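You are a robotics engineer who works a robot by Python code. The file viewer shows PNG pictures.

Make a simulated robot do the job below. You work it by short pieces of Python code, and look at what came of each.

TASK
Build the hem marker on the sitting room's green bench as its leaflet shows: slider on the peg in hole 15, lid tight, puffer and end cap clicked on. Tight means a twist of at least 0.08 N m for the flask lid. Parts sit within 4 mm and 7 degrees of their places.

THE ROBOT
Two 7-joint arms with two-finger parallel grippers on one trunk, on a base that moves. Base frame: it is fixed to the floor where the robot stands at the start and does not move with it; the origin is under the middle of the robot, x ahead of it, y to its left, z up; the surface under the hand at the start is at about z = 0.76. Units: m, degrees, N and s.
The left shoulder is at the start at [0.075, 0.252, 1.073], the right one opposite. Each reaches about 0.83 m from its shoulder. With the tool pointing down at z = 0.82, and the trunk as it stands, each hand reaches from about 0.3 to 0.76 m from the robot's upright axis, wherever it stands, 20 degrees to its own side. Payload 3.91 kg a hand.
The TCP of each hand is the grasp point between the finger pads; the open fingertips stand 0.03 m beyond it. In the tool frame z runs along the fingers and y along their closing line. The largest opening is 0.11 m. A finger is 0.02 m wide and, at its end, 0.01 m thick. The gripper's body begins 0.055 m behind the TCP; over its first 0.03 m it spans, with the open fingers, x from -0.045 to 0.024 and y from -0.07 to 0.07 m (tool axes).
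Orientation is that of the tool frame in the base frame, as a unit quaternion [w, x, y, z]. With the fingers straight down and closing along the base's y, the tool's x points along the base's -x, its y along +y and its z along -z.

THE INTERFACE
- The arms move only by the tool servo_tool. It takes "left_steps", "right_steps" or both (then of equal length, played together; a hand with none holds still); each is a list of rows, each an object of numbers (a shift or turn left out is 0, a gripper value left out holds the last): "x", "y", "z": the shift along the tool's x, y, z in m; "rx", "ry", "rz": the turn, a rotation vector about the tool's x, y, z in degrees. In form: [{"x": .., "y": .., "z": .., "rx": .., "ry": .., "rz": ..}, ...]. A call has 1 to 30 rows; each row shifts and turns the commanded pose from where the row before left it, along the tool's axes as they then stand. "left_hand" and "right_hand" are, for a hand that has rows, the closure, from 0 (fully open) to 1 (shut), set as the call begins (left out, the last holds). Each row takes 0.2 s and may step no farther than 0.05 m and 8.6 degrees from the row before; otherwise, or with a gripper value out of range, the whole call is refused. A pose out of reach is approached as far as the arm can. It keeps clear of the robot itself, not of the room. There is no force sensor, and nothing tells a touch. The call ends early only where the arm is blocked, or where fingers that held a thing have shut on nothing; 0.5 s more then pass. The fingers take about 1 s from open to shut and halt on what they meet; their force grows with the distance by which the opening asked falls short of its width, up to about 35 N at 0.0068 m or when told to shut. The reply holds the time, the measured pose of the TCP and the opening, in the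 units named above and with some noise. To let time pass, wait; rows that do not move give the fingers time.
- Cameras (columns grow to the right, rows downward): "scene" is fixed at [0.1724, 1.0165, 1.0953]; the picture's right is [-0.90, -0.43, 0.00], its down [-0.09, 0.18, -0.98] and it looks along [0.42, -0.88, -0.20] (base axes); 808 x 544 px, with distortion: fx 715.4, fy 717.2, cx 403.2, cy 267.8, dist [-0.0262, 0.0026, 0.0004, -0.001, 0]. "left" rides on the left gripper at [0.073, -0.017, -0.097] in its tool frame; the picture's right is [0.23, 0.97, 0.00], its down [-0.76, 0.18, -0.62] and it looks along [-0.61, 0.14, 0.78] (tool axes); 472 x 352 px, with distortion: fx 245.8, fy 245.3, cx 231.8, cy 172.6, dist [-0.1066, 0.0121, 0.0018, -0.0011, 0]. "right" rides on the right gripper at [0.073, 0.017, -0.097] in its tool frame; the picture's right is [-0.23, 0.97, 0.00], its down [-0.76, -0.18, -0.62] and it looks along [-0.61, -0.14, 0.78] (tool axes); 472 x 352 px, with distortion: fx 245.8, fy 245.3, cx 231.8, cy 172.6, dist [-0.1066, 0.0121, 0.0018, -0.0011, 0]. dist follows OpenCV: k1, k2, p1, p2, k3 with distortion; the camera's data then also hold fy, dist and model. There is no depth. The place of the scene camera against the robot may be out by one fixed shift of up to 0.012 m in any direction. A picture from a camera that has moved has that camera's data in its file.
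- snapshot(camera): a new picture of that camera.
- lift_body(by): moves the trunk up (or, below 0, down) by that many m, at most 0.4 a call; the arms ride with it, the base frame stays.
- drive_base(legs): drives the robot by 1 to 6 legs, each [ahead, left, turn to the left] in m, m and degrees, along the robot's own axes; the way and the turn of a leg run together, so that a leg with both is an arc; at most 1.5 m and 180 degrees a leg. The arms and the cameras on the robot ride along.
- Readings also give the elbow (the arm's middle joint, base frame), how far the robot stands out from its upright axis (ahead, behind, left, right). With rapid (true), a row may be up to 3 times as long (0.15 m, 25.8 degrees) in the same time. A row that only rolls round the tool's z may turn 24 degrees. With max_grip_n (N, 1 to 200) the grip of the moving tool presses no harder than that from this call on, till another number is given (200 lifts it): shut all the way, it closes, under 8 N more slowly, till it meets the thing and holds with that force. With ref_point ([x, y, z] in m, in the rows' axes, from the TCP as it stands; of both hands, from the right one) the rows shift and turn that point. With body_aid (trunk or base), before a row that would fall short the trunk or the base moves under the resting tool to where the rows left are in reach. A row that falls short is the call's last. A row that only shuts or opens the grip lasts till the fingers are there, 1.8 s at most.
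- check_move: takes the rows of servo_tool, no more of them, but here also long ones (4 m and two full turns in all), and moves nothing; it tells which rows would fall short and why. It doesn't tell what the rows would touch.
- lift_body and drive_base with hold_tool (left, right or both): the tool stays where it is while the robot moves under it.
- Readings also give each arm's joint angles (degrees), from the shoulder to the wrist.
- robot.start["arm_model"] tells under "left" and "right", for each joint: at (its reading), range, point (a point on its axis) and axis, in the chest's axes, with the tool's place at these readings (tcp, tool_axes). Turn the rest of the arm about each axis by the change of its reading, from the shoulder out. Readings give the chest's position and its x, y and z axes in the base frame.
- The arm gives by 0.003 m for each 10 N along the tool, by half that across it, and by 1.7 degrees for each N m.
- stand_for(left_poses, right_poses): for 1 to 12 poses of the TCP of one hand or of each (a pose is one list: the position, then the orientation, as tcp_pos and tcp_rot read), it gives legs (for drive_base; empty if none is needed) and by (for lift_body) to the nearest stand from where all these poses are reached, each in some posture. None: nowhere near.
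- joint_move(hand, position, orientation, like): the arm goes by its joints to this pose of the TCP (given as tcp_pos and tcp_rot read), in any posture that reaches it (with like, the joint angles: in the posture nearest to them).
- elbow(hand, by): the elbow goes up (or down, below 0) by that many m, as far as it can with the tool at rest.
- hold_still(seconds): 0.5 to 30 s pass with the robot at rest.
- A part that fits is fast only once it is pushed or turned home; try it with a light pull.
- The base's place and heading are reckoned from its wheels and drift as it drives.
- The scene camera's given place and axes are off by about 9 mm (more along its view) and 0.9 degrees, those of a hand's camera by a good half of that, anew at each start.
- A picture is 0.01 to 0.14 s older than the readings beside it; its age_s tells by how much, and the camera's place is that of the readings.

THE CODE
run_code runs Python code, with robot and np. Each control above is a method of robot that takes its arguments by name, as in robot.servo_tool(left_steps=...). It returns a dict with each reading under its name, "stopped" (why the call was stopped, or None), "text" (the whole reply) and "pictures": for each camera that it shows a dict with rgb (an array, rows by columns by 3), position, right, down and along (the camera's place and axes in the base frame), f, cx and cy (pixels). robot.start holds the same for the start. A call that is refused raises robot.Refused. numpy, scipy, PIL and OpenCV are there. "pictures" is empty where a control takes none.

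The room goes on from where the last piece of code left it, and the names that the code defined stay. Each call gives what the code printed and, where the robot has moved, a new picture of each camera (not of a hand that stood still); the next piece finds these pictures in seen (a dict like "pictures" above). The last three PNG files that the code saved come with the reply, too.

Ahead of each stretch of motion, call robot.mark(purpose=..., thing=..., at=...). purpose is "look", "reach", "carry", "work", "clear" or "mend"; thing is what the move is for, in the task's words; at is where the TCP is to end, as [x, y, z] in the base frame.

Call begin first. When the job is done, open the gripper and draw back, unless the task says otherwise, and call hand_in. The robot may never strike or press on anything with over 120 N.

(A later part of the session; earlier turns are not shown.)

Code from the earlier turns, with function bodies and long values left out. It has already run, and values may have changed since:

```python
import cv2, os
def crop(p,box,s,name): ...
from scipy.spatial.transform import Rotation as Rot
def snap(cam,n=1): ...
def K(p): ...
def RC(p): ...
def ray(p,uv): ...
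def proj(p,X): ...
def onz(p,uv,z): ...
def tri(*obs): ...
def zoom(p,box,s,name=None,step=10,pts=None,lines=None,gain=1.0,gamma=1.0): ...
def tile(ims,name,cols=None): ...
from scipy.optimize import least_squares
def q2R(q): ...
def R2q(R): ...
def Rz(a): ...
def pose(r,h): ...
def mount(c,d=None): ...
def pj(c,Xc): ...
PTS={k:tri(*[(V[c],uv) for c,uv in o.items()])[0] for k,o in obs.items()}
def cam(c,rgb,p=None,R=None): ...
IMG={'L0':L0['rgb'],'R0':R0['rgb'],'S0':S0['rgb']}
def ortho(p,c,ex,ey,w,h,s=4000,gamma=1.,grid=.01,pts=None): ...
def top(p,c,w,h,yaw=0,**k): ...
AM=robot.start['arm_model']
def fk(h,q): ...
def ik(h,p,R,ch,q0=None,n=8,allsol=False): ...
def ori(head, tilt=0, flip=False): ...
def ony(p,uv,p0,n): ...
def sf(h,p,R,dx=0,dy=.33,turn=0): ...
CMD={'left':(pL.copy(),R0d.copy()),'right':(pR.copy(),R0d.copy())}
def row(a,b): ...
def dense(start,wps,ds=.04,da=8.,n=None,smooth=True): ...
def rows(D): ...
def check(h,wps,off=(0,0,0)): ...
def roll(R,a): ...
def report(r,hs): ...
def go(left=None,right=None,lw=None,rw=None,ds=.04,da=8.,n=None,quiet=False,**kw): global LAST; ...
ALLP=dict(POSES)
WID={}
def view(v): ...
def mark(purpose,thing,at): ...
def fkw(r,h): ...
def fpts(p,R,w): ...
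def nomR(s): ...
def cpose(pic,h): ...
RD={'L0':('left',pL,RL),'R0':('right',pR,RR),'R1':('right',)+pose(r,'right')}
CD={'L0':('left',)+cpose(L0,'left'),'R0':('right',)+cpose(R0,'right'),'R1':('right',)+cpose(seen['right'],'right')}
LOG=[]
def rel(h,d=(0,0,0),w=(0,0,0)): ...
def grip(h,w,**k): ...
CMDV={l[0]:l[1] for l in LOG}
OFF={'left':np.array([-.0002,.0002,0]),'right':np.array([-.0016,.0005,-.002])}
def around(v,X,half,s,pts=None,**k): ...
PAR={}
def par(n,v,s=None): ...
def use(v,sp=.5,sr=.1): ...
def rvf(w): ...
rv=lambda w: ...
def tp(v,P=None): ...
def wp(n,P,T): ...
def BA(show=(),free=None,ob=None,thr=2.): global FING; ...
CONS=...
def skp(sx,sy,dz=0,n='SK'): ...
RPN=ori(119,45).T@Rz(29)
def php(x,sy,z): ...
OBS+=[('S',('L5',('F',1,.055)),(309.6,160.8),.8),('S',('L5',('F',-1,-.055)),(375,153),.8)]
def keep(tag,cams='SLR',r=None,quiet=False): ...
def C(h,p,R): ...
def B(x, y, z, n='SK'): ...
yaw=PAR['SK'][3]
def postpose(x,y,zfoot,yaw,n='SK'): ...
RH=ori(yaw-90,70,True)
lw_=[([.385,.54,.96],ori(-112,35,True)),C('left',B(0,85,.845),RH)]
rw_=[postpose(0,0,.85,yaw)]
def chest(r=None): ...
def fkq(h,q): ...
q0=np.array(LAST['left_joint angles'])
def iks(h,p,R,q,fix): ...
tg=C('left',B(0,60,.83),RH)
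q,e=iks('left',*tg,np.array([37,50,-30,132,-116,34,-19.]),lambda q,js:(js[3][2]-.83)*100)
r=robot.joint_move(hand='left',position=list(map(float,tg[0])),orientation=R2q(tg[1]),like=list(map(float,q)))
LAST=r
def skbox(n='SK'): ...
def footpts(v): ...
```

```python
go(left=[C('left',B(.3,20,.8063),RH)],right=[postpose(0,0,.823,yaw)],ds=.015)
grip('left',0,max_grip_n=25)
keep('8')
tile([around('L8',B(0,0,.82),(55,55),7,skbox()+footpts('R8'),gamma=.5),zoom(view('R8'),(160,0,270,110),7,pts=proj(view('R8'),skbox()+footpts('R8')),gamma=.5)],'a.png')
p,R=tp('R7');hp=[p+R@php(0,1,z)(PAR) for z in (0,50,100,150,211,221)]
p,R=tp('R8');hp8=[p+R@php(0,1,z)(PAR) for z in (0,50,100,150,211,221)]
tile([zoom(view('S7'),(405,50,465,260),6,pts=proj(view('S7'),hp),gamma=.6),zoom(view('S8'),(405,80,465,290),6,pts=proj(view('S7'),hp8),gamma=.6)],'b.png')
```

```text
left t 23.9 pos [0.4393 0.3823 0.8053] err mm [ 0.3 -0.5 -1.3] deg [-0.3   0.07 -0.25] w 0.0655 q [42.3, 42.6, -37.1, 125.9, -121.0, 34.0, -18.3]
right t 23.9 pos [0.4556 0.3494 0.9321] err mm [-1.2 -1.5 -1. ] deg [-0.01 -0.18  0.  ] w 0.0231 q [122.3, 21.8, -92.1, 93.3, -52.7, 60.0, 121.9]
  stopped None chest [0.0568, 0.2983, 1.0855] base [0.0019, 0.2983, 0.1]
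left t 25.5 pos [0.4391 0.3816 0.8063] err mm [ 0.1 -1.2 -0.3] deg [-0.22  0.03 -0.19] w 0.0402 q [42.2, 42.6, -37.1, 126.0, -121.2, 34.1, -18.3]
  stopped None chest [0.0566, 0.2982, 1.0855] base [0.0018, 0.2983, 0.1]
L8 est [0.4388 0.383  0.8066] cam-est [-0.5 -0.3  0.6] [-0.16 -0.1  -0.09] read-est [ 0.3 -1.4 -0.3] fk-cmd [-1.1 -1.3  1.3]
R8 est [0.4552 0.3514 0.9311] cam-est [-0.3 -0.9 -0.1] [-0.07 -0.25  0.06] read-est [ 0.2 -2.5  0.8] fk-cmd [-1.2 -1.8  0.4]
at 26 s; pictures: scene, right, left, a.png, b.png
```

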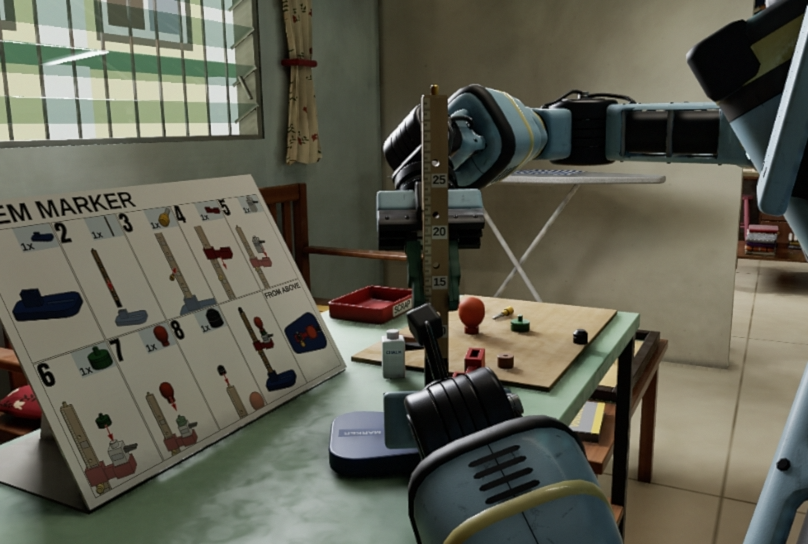

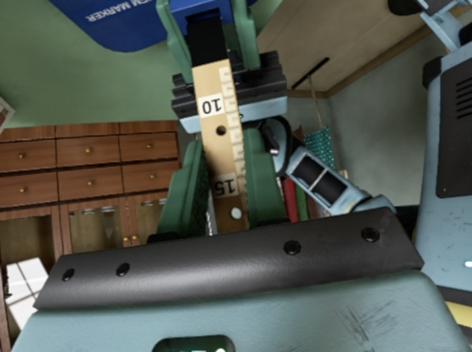

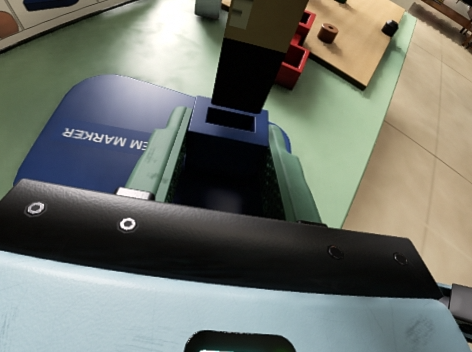

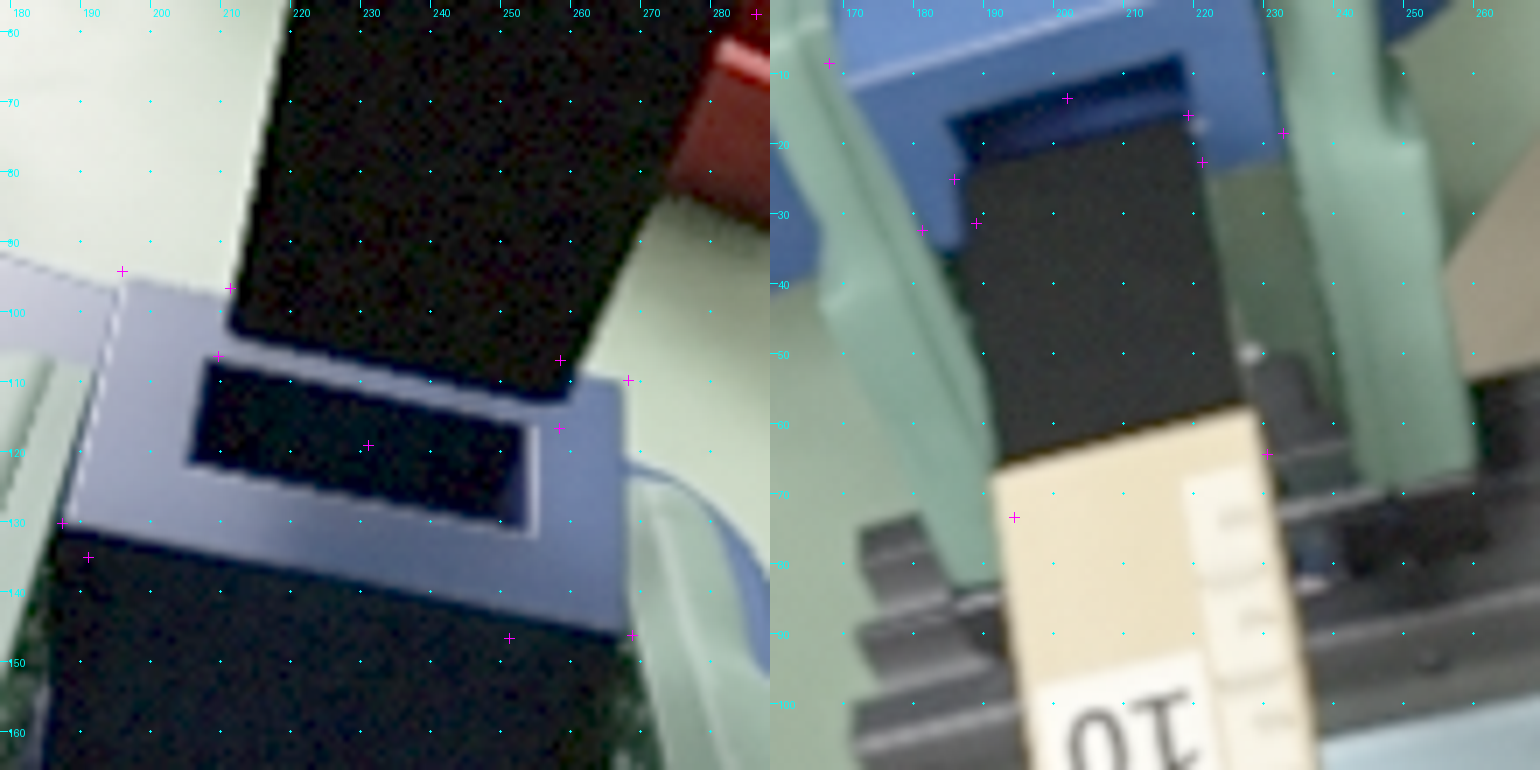

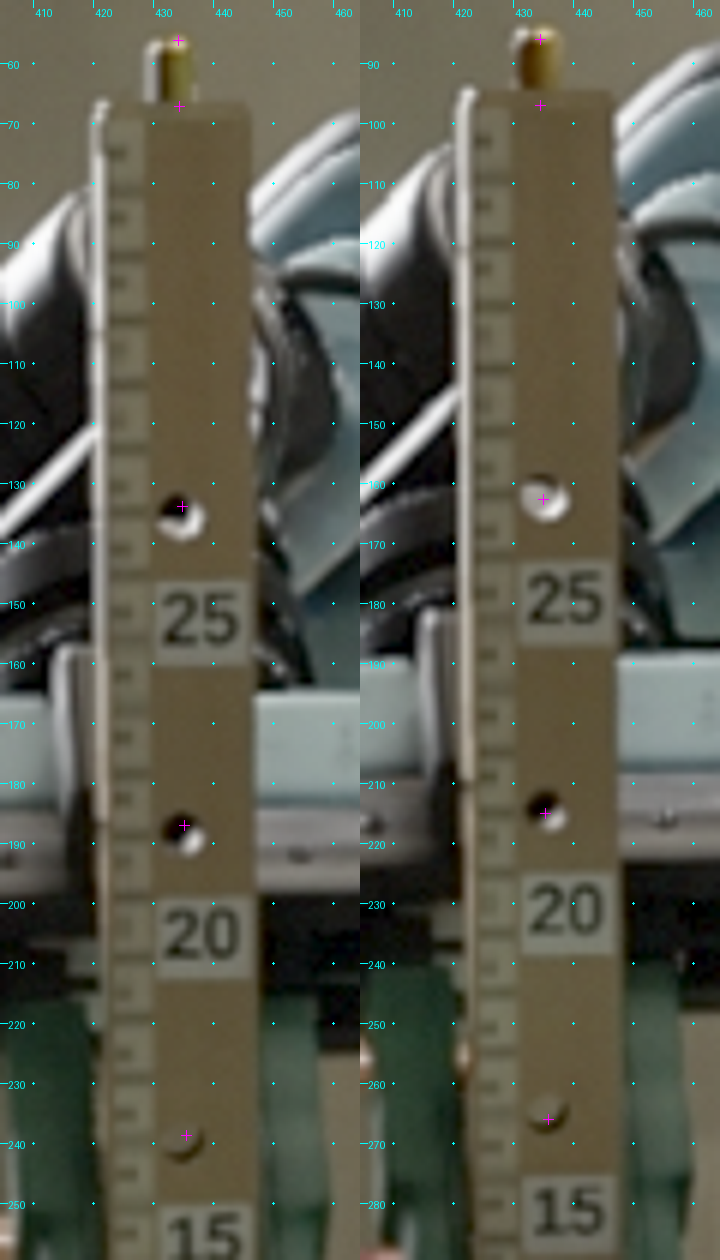

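```python
def blend(h,cmd,cp,rp):
    p=.3*(cmd[0]+OFF[h])+.35*cp[0]+.35*rp[0];R=Rot.from_matrix([cmd[1],cp[1],rp[1]]).mean([.2,.4,.4]).as_matrix();return (h,p,R)
for v,cmd,cp,rp,q in LOG:
    h='left' if v[0]=='L' else 'right';ALLP[v]=blend(h,CMDV.get(v,cmd),cp,rp)
for v in ('L0','R0','R1'): ALLP[v]=blend(CD[v][0],CMDV[v],CD[v][1:],RD[v][1:])
_keep=keep
def keep(tag,cams='SLR',r=None,quiet=False):
    n=len(LOG);_keep(tag,cams,r,quiet)
    for v,cmd,cp,rp,q in LOG[n:]: ALLP[v]=blend('left' if v[0]=='L' else 'right',cmd,cp,rp)
for v in ('L7','R7','L8','R8'): use(v,.7)
par('SK2',PAR['SK']);par('FT',[11.7,4.2,78.5],[.5,1,1]);par('SI',[12.5,5],[1,1])
CONS.append(lambda P:(P['SK2']-P['SK'])/[.7,.7,.1,.5])
def ft(a,b): return lambda P:(P['PH'][:3]+RPN@rv(P['PH'][3:])@[a*P['FT'][0],b*P['FT'][1],-P['FT'][2]])*1e-3
def ski(a,b,n='SK2'): return lambda P:(P[n][:3]+Rz(P[n][3])@[a*P['SI'][0],b*P['SI'][1],-.5])*1e-3
OBS+=[('L7',skp(1,-1),(202,83.2),.5),('L7',skp(-1,-1),(255.8,95.6),.5),('L7',skp(1,1),(196,108),.5),('L7',skp(-1,1),(255,120.3),.5),('L7',skp(1,1,1),(192.3,140.5),.7),
('L7',('R7',ft(1,1)),(218.3,55),.6),('L7',('R7',ft(-1,1)),(259,64.5),.8),
('L8',skp(1,-1,0,'SK2'),(196.5,95.3),.5),('L8',skp(-1,-1,0,'SK2'),(267.4,110.2),.5),('L8',skp(1,1,0,'SK2'),(187,130.8),.5),('L8',skp(-1,1,0,'SK2'),(268.3,146.8),.5),
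('L8',ski(1,-1),(207.6,106.6),.6),('L8',ski(1,1),(205.3,121.4),.6),('L8',ski(-1,-1),(253.8,116.2),.6),('L8',ski(-1,1),(253.9,131.3),.6),
('L8',('R8',ft(1,1)),(211,103.3),.5),('L8',('R8',ft(-1,1)),(259.3,113.2),.5),
('R8',ski(1,-1),(184.6,16.2),.5),('R8',ski(-1,-1),(218.3,6.8),.5),('R8',('R8',ft(1,-1)),(186,24.5),.4),('R8',('R8',ft(-1,-1)),(219.4,15.3),.4),
('R8',skp(1,1,0,'SK2'),(182,36),[1.5,.6]),('R8',skp(-1,1,0,'SK2'),(233,22.5),[1.5,.6]),('R8',skp(1,-1,0,'SK2'),(169,12),[1.5,.6])]
for v,uvs in {'R7':[(434.6,239.8),(434.8,188.3),(434.6,135.6)],'R8':[(435.6,265),(435.5,214.5),(435.4,162.5)]}.items():
    for i,uv in enumerate(uvs): OBS.append(('S',(v,php(0,1,50*i+50)),uv,.35))
BA(['cscene','cleft','cright','gleft','gright','SK','SK2','SKs','SI','PH','PT','FT','dL7','dR7','dL8','dR8'])
def inB(X,n='SK2'): s=PAR[n];return (Rz(s[3]).T@(np.array(X)*1e3-s[:3])).round(2)
for v in('R7','R8'):
    p,R=tp(v);print(v,'foot',inB(p+R@ft(0,0)(PAR)),'rot',np.degrees(Rot.from_matrix(Rz(PAR['SK2'][3]).T@R@RPN@rv(PAR['PH'][3:])).as_rotvec()))
```

```text
res 115 L8  (196.5, 95.3) [-0.5 -1. ]
  res 119 L8  (207.6, 106.6) [0.3 1.3]
  res 121 L8  (253.8, 116.2) [0.2 1.4]
cost 52.8 n 138
cscene [  0.85 -15.06  -8.44   0.25  -0.31   0.79] [1.63 1.24 1.11 0.06 0.13 0.08]
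cleft [-5.23  5.22 -1.06  0.29 -0.17  0.29] [0.43 0.44 0.59 0.13 0.14 0.11]
cright [ 6.58  5.39 -4.8   0.31  0.03  0.29] [0.41 0.37 0.54 0.11 0.11 0.09]
gleft [-0.4   0.24 -0.05 -0.01  0.01 -0.03] [0.6  0.63 0.56 0.07 0.08 0.08]
gright [ 0.39 -0.19  0.08  0.04  0.02  0.01] [0.6  0.62 0.56 0.07 0.07 0.07]
SK [447.3  365.53 814.6   28.65] [0.66 0.7  0.71 0.37]
SK2 [447.49 365.89 814.64  28.65] [0.69 0.76 0.71 0.34]
SKs [19.69 12.77 34.04] [0.12 0.15 0.47]
SI [12.24  5.08] [0.15 0.26]
PH [ 9.65  0.01 32.11  0.09  0.11  0.04] [0.3  0.17 0.57 0.14 0.1  0.28]
PT [8.15] [0.82]
FT [11.68  4.53 78.39] [0.13 0.63 0.57]
dL7 [ 0.16 -0.04  0.55 -0.02 -0.    0.01] [0.49 0.57 0.57 0.1  0.1  0.1 ]
dR7 [ 0.31 -0.16 -0.31 -0.01  0.01 -0.  ] [0.45 0.59 0.39 0.1  0.09 0.1 ]
dL8 [-0.06  0.32 -0.19  0.   -0.01 -0.01] [0.49 0.58 0.53 0.1  0.1  0.1 ]
dR8 [ 0.5  -0.91  0.29 -0.03 -0.    0.01] [0.45 0.62 0.38 0.1  0.09 0.1 ]
R7 foot [ 0.14 -1.12 34.7 ] rot [-0.1277  0.0149  0.2445]
R8 foot [-0.46 -3.26  9.07] rot [-0.1282 -0.0413  0.2383]
at 26 s; pictures: none, as the robot has not moved
```

```python
yaw=PAR['SK2'][3]
def dB(x=0,y=0,z=0): return Rz(yaw)@np.array([x,y,z])*1e-3
go(right=[rel('right',dB(.4,3.0,-6.5),[0,0,-.2])],max_grip_n=200)
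keep('9')
def viewfoot(t): tile([around('L'+t,B(0,0,.82),(55,55),7,skbox('SK2')+footpts('R'+t),gamma=.5),zoom(view('R'+t),(160,0,270,110),7,pts=proj(view('R'+t),[ski(a,b)(PAR) for a in(1,-1) for b in(1,-1)]),gamma=.5)],'a.png')
viewfoot('9')
p,R=tp('R9');print('foot',inB(p+R@ft(0,0)(PAR)))
```

```text
right t 26.1 pos [0.455  0.3536 0.9253] err mm [-0.7 -0.1 -1.3] deg [-0.01 -0.18  0.2 ] w 0.0231 q [121.7, 21.4, -92.5, 93.4, -53.3, 59.1, 122.0]
  stopped None chest [0.0566, 0.2982, 1.0855] base [0.0019, 0.2983, 0.1]
L9 est [0.4388 0.383  0.8066] cam-est [-0.5 -0.3  0.6] [-0.15 -0.12 -0.1 ] read-est [ 0.3 -1.4 -0.3] fk-cmd [-1.1 -1.3  1.3]
R9 est [0.4541 0.3542 0.9246] cam-est [-1.6  0.2  0.2] [-0.04 -0.19  0.32] read-est [ 0.9 -0.6  0.7] fk-cmd [-2.1 -0.7  0.1]
foot [0.25 1.86 2.37]
at 26 s; pictures: scene, right, a.png
```

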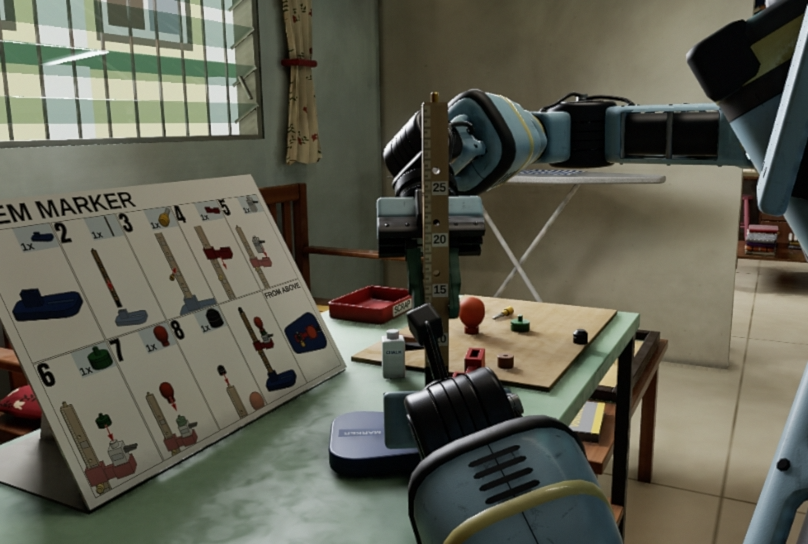

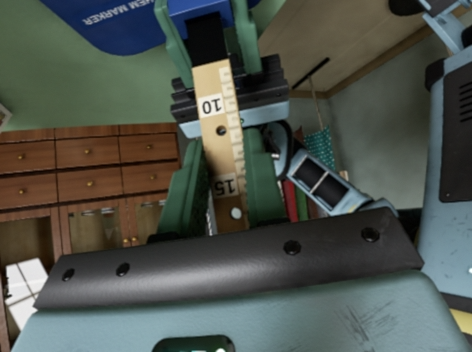

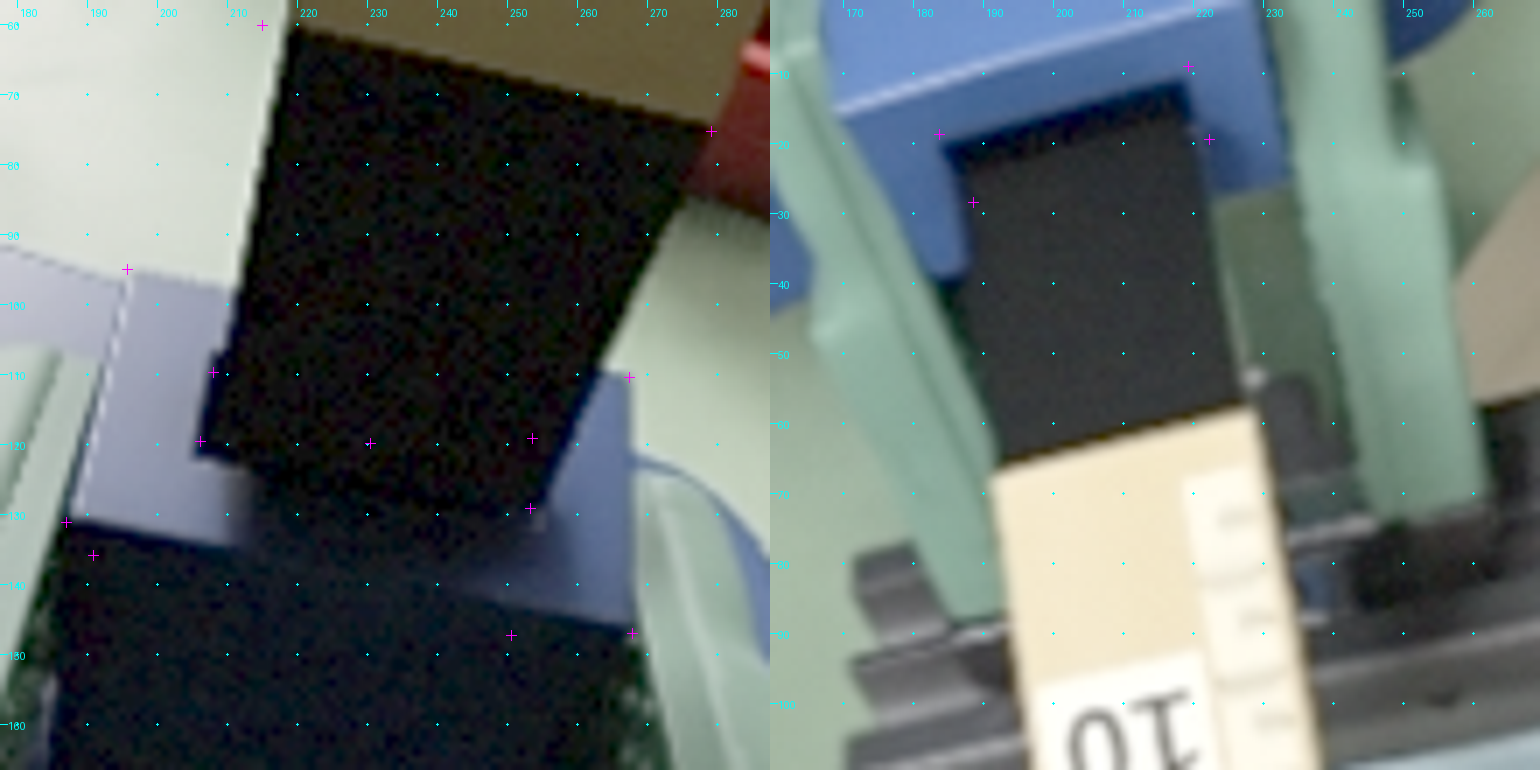

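```python
def track(a,b,uv,h=10,s=14):
    A=cv2.cvtColor(IMG[a],cv2.COLOR_RGB2GRAY).astype(np.float32);Bm=cv2.cvtColor(IMG[b],cv2.COLOR_RGB2GRAY).astype(np.float32)
    hx,hy=(h,h) if np.isscalar(h) else h
    u,v=int(round(uv[0])),int(round(uv[1]));T=A[v-hy:v+hy+1,u-hx:u+hx+1];Bp=cv2.copyMakeBorder(Bm,s,s,s,s,cv2.BORDER_REPLICATE)
    m=cv2.matchTemplate(Bp[v-hy:v+hy+1+2*s,u-hx:u+hx+1+2*s],T,cv2.TM_CCOEFF_NORMED);j,i=np.unravel_index(m[1:-1,1:-1].argmax(),m[1:-1,1:-1].shape);i+=1;j+=1
    f=lambda a,b,c:.5*(a-c)/(a-2*b+c)
    return np.array([i-s+f(*m[j,i-1:i+2]),j-s+f(*m[j-1:j+2,i])]),float(m[j,i])
d,sc=track('S8','S9',(436,180),(10,12));print(d,sc)
use('R9',1.5)
o=[('R9',ski(1,-1),(183.7,20.3),.5),('R9',ski(-1,-1),(218.7,10.8),.5),('S',('R9',php(0,1,150)),np.array((435.4,162.5))+d,.3)]
BA(['dR9'],free=['dR9'],ob=o);p,R=tp('R9');print('foot',inB(p+R@ft(0,0)(PAR)))
tile([zoom(view('L'+t),(200,20,300,140),7,gamma=.4,pts=proj(view('L8'),footpts('R'+t))) for t in '89'],'a.png')
```

```text
[0.1609 7.6925] 0.9046770334243774
cost 0.4 n 3
dR9 [-0.   -1.16 -0.33 -0.   -0.01  0.  ] [0.23 0.4  0.26 0.1  0.07 0.1 ]
foot [-0.3   0.83  2.04]
at 26 s; pictures: a.png
```

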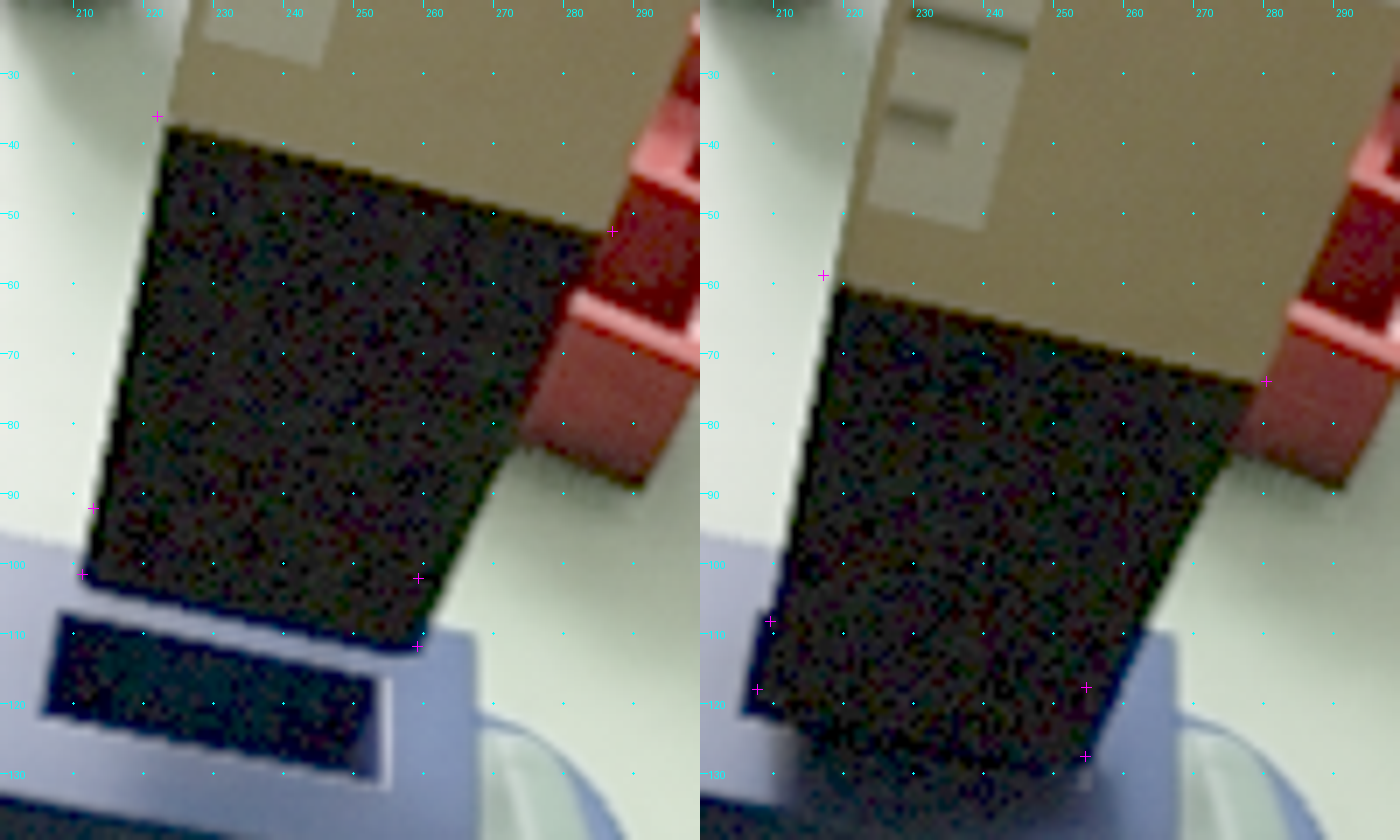

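```python
mark('work','press the post into the socket',CMD['right'][0]+[0,0,-.036])
go(right=[rel('right',dB(.2,-.2,-9))],ds=.003)
keep('10')
print(track('S9','S10',(436,188),(10,12)),track('R9','R10',(212,105),12),track('L9','L10',(195,125),7))
```

```text
right t 27.2 pos [0.454  0.354  0.9167] err mm [-2.   0.4 -0.9] deg [-0.36 -0.27  0.19] w 0.0231 q [121.2, 21.2, -93.0, 93.3, -54.0, 58.7, 121.7]
  stopped None chest [0.0566, 0.2981, 1.0855] base [0.0019, 0.2983, 0.1]
L10 est [0.4388 0.383  0.8066] cam-est [-0.5 -0.3  0.6] [-0.14 -0.12 -0.1 ] read-est [ 0.3 -1.4 -0.3] fk-cmd [-1.1 -1.5  1.7]
R10 est [0.4544 0.3541 0.9156] cam-est [-0.1  0.2 -0.1] [-0.33 -0.41  0.23] read-est [-0.4 -0.1  1.1] fk-cmd [-2.3 -0.3  1.4]
(array([-0.1109,  8.8383]), 0.9615098237991333) (array([-0.0063,  0.0026]), 0.9978159070014954) (array([0.0055, 0.0992]), 0.9988987445831299)
at 27 s; pictures: scene, right
```

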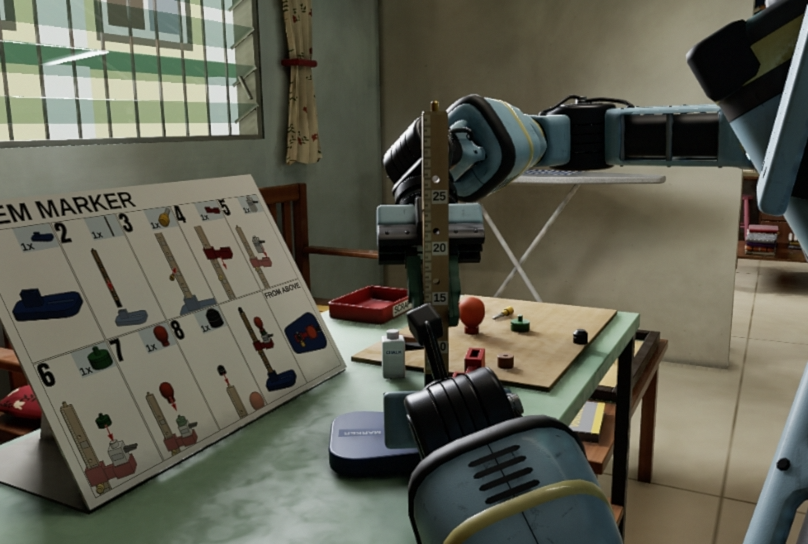

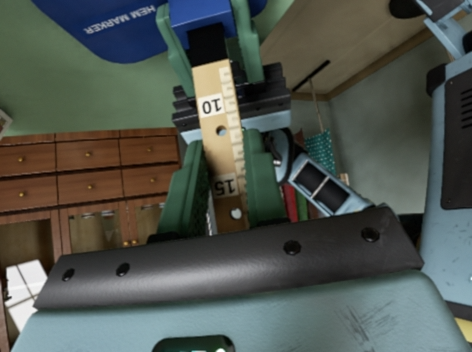

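```python
go(right=[rel('right',dB(0,0,-30))],ds=.006)
keep('11')
print(track('S10','S11',(436,197),(10,12),36),track('R10','R11',(212,105),12),track('L10','L11',(195,125),7))
viewfoot('11')
```

```text
right t 28.3 pos [0.4544 0.3527 0.8903] err mm [-1.6 -0.9  2.7] deg [ 0.05 -0.09  0.22] w 0.0231 q [118.4, 21.2, -94.2, 92.6, -55.3, 57.1, 119.7]
  stopped None chest [0.0564, 0.298, 1.0856] base [0.0019, 0.2984, 0.1]
L11 est [0.4388 0.383  0.8066] cam-est [-0.4 -0.2  0.6] [-0.11 -0.12 -0.12] read-est [ 0.3 -1.3 -0.3] fk-cmd [-1.3 -0.9  1.3]
R11 est [0.4544 0.3541 0.8856] cam-est [-0.6 -0.6  3.1] [ 0.05 -0.18  0.23] read-est [ 0.  -1.4  4.7] fk-cmd [-1.4 -1.4  3.6]
(array([-0.0122, 28.5438]), 0.851304292678833) (array([ 0.0047, -0.0046]), 0.9996745586395264) (array([-0.0034,  0.0601]), 0.9990453124046326)
at 28 s; pictures: scene, right, a.png
```

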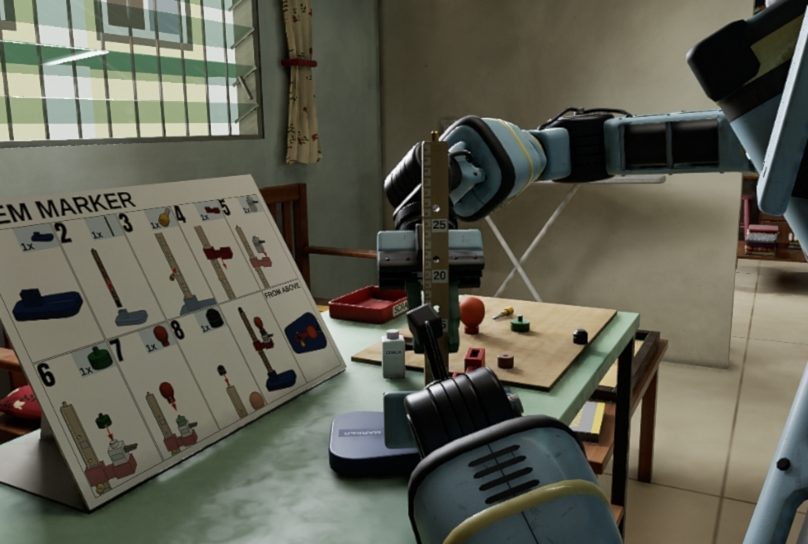

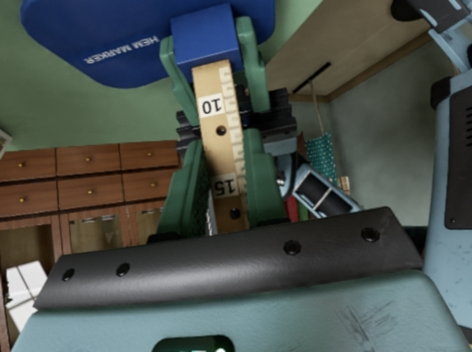

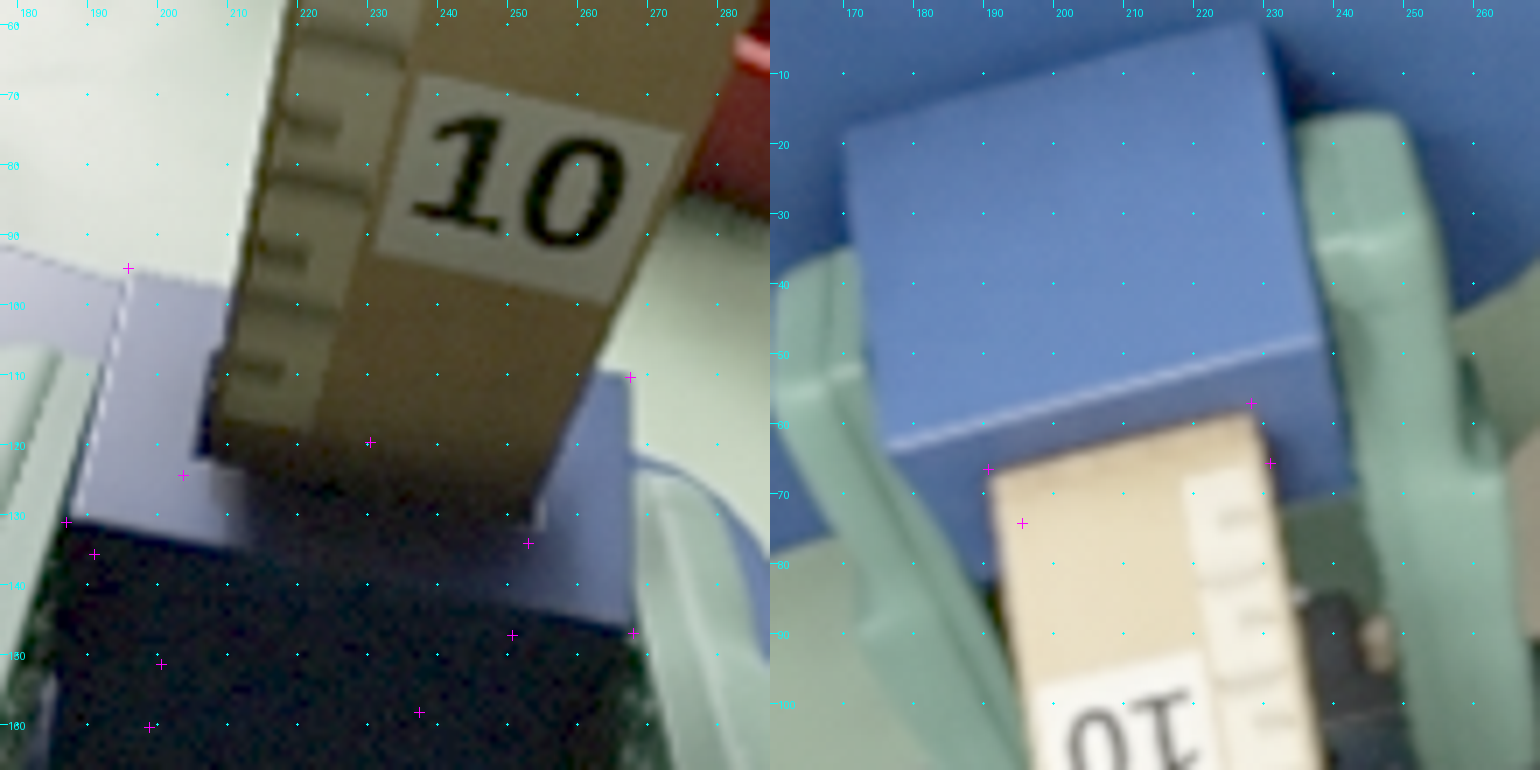

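```python
go(right=[rel('right',dB(0,0,-3))])
keep('12')
print(track('S11','S12',(436,225),(10,12)),track('R11','R12',(212,105),12),track('L11','L12',(252,83),14))
zoom(view('S12'),(410,120,470,300),8,'a.png',gamma=.6)
print(PTS['pegtip'],PTS['peghead'],PTS['bc1'])
```

```text
right t 28.7 pos [0.4546 0.3528 0.8902] err mm [-1.4 -0.8  5.6] deg [ 0.01 -0.06  0.13] w 0.0231 q [118.3, 21.1, -94.2, 92.4, -55.2, 57.2, 119.6]
  stopped None chest [0.0568, 0.2983, 1.0833] base [0.0019, 0.2983, 0.1]
L12 est [0.4388 0.383  0.8066] cam-est [-0.4 -0.2  0.6] [-0.11 -0.12 -0.13] read-est [ 0.3 -1.3 -0.3] fk-cmd [-0.6 -0.9 -0.9]
R12 est [0.4544 0.3541 0.8826] cam-est [-0.4 -0.6  6. ] [ 0.09 -0.08  0.19] read-est [ 0.2 -1.3  7.6] fk-cmd [-0.8 -0.9  3.9]
(array([-0.6866,  0.0199]), 0.9620057344436646) (array([ 0.0005, -0.0077]), 0.9993903636932373) (array([-0.4389, -0.1448]), 0.9658827781677246)
[ 0.545  -0.1049  0.7701] [ 0.5307 -0.145   0.776 ] [0.6683 0.1583 0.7667]
at 29 s; pictures: scene, a.png
```

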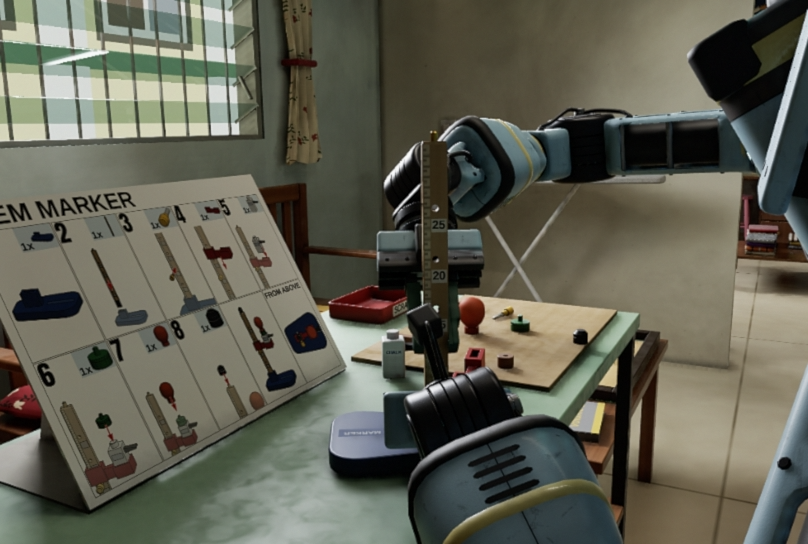

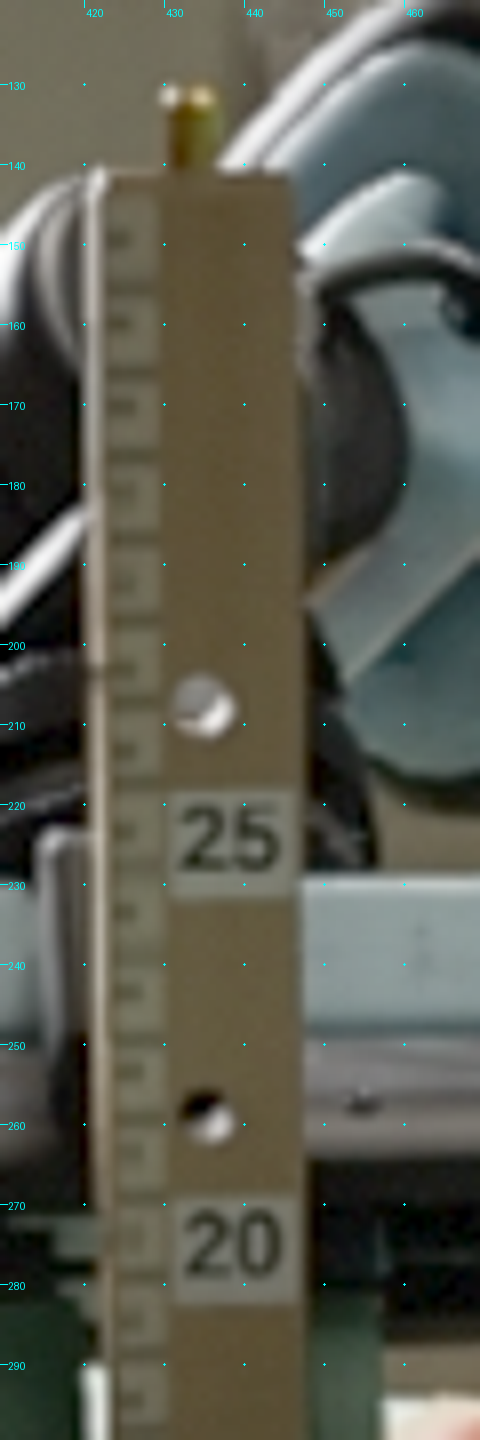

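```python
def along(h,d): return (CMD[h][0]+CMD[h][1][:,2]*d,CMD[h][1])
mark('clear','post',along('right',-.05)[0])
go(right=[rel('right',dB(0,0,6))],quiet=True)
grip('right',.045,quiet=True)
go(right=[along('right',-.055)],ds=.025)
keep('13')
ph=np.array([.5307,-.145,.7745]);Rg=ori(70.4,45,True)
mark('reach','peg',ph-Rg[:,2]*.022)
R1_=CMD['right'][1]
w=[([.49,.17,.965],Rz(-14)@roll(R1_,-55)),([.505,-.03,.95],Rz(-33)@roll(R1_,-125)),C('right',ph-Rg[:,2]*.022+[0,0,.045],Rg)]
check('right',w)
go(right=w,da=8.4,rw=.04)
keep('14')
tile([zoom(view('R13'),(170,20,270,220),5,gamma=.8),around('R14',ph+[.006,.017,0],(50,60),8,[ph,PTS['pegtip']])],'a.png')
```

```text
right t 30.8 pos [0.4739 0.3182 0.9292] err mm [-0.7 -1.4 -0.3] deg [-0.23 -0.05  0.19] w 0.0451 q [121.4, 25.2, -91.4, 91.8, -51.8, 63.4, 117.9]
  stopped None chest [0.0572, 0.2969, 1.0831] base [0.0019, 0.2984, 0.1]
L13 est [0.4388 0.383  0.8066] cam-est [-0.3 -0.2  0.7] [-0.09 -0.12 -0.12] read-est [ 0.4 -1.2 -0.3] fk-cmd [-0.1 -2.  -0.7]
R13 est [0.473  0.3201 0.9275] cam-est [-1.5  0.3 -0.7] [-0.25 -0.13  0.33] read-est [ 0.9 -1.9  1.7] fk-cmd [-1.2 -2.2 -1.7]
every row is in reach
right t 34.8 pos [ 0.5252 -0.1593  0.8357] err mm [-1.5  0.7 -1.3] deg [-0.09 -0.09  0.33] w 0.0399 q [90.0, 75.1, -67.2, 78.3, -51.0, 68.2, -81.3]
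  stopped None chest [0.0575, 0.2984, 1.0821] base [0.0019, 0.2983, 0.1]
L14 est [0.4388 0.383  0.8066] cam-est [-0.3  0.1  0.7] [-0.15 -0.14 -0.22] read-est [ 0.5 -1.  -0.3] fk-cmd [ 0.1 -0.4 -0.5]
R14 est [ 0.5251 -0.1595  0.835 ] cam-est [-2.2 -0.6 -1.7] [ 0.02 -0.07  0.26] read-est [0.1 0.2 0.7] fk-cmd [-1.6  0.1 -1.6]
at 35 s; pictures: scene, right, a.png
```

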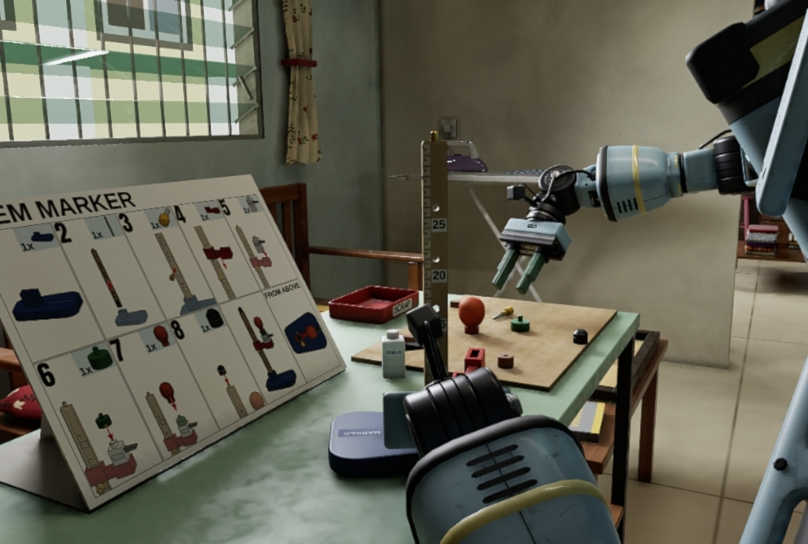

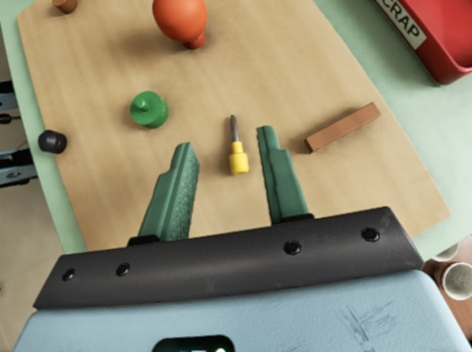

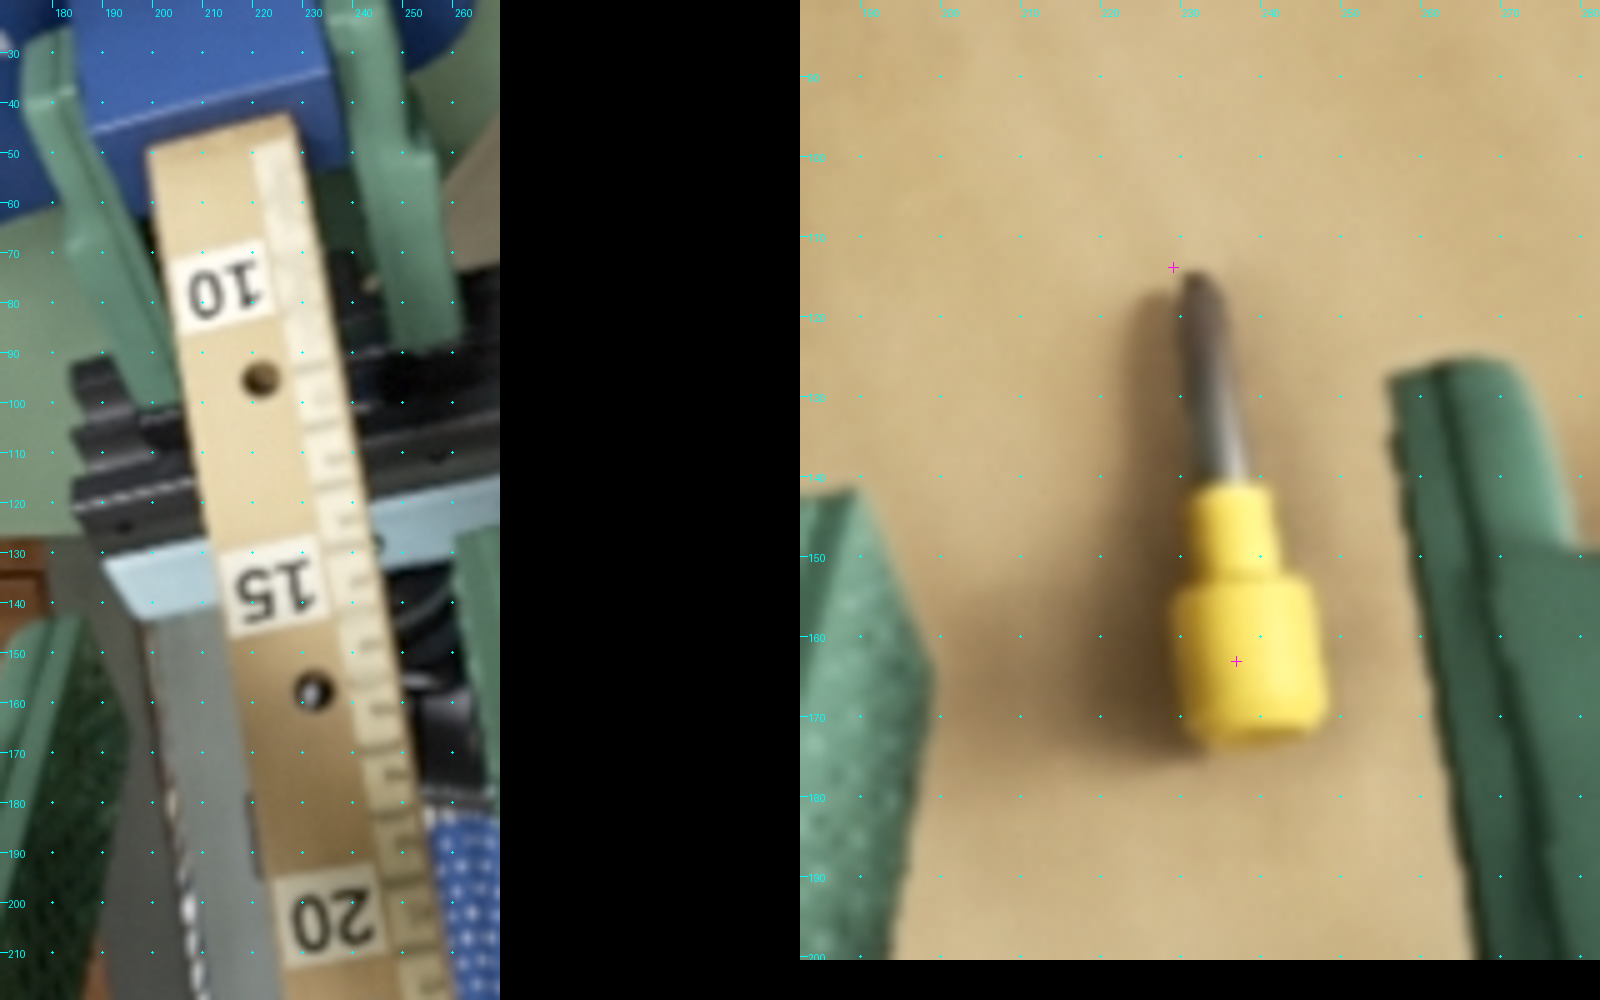

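```python
names=['lidtop','cap','ring','puff']
zoom(view('R14'),(20,0,230,170),6,'a.png',pts=proj(view('R14'),[PTS[n] for n in names]))
tile([top(view('R14'),[ph[0],ph[1],z],.11,.04,70.4,s=12000,grid=.005) for z in (.7735,.7695)],'b.png',1)
print(tp('R14')[0], PTS['bc1'])
```

```text
[ 0.5248 -0.1598  0.8347] [0.6683 0.1583 0.7667]
at 35 s; pictures: a.png, b.png
```

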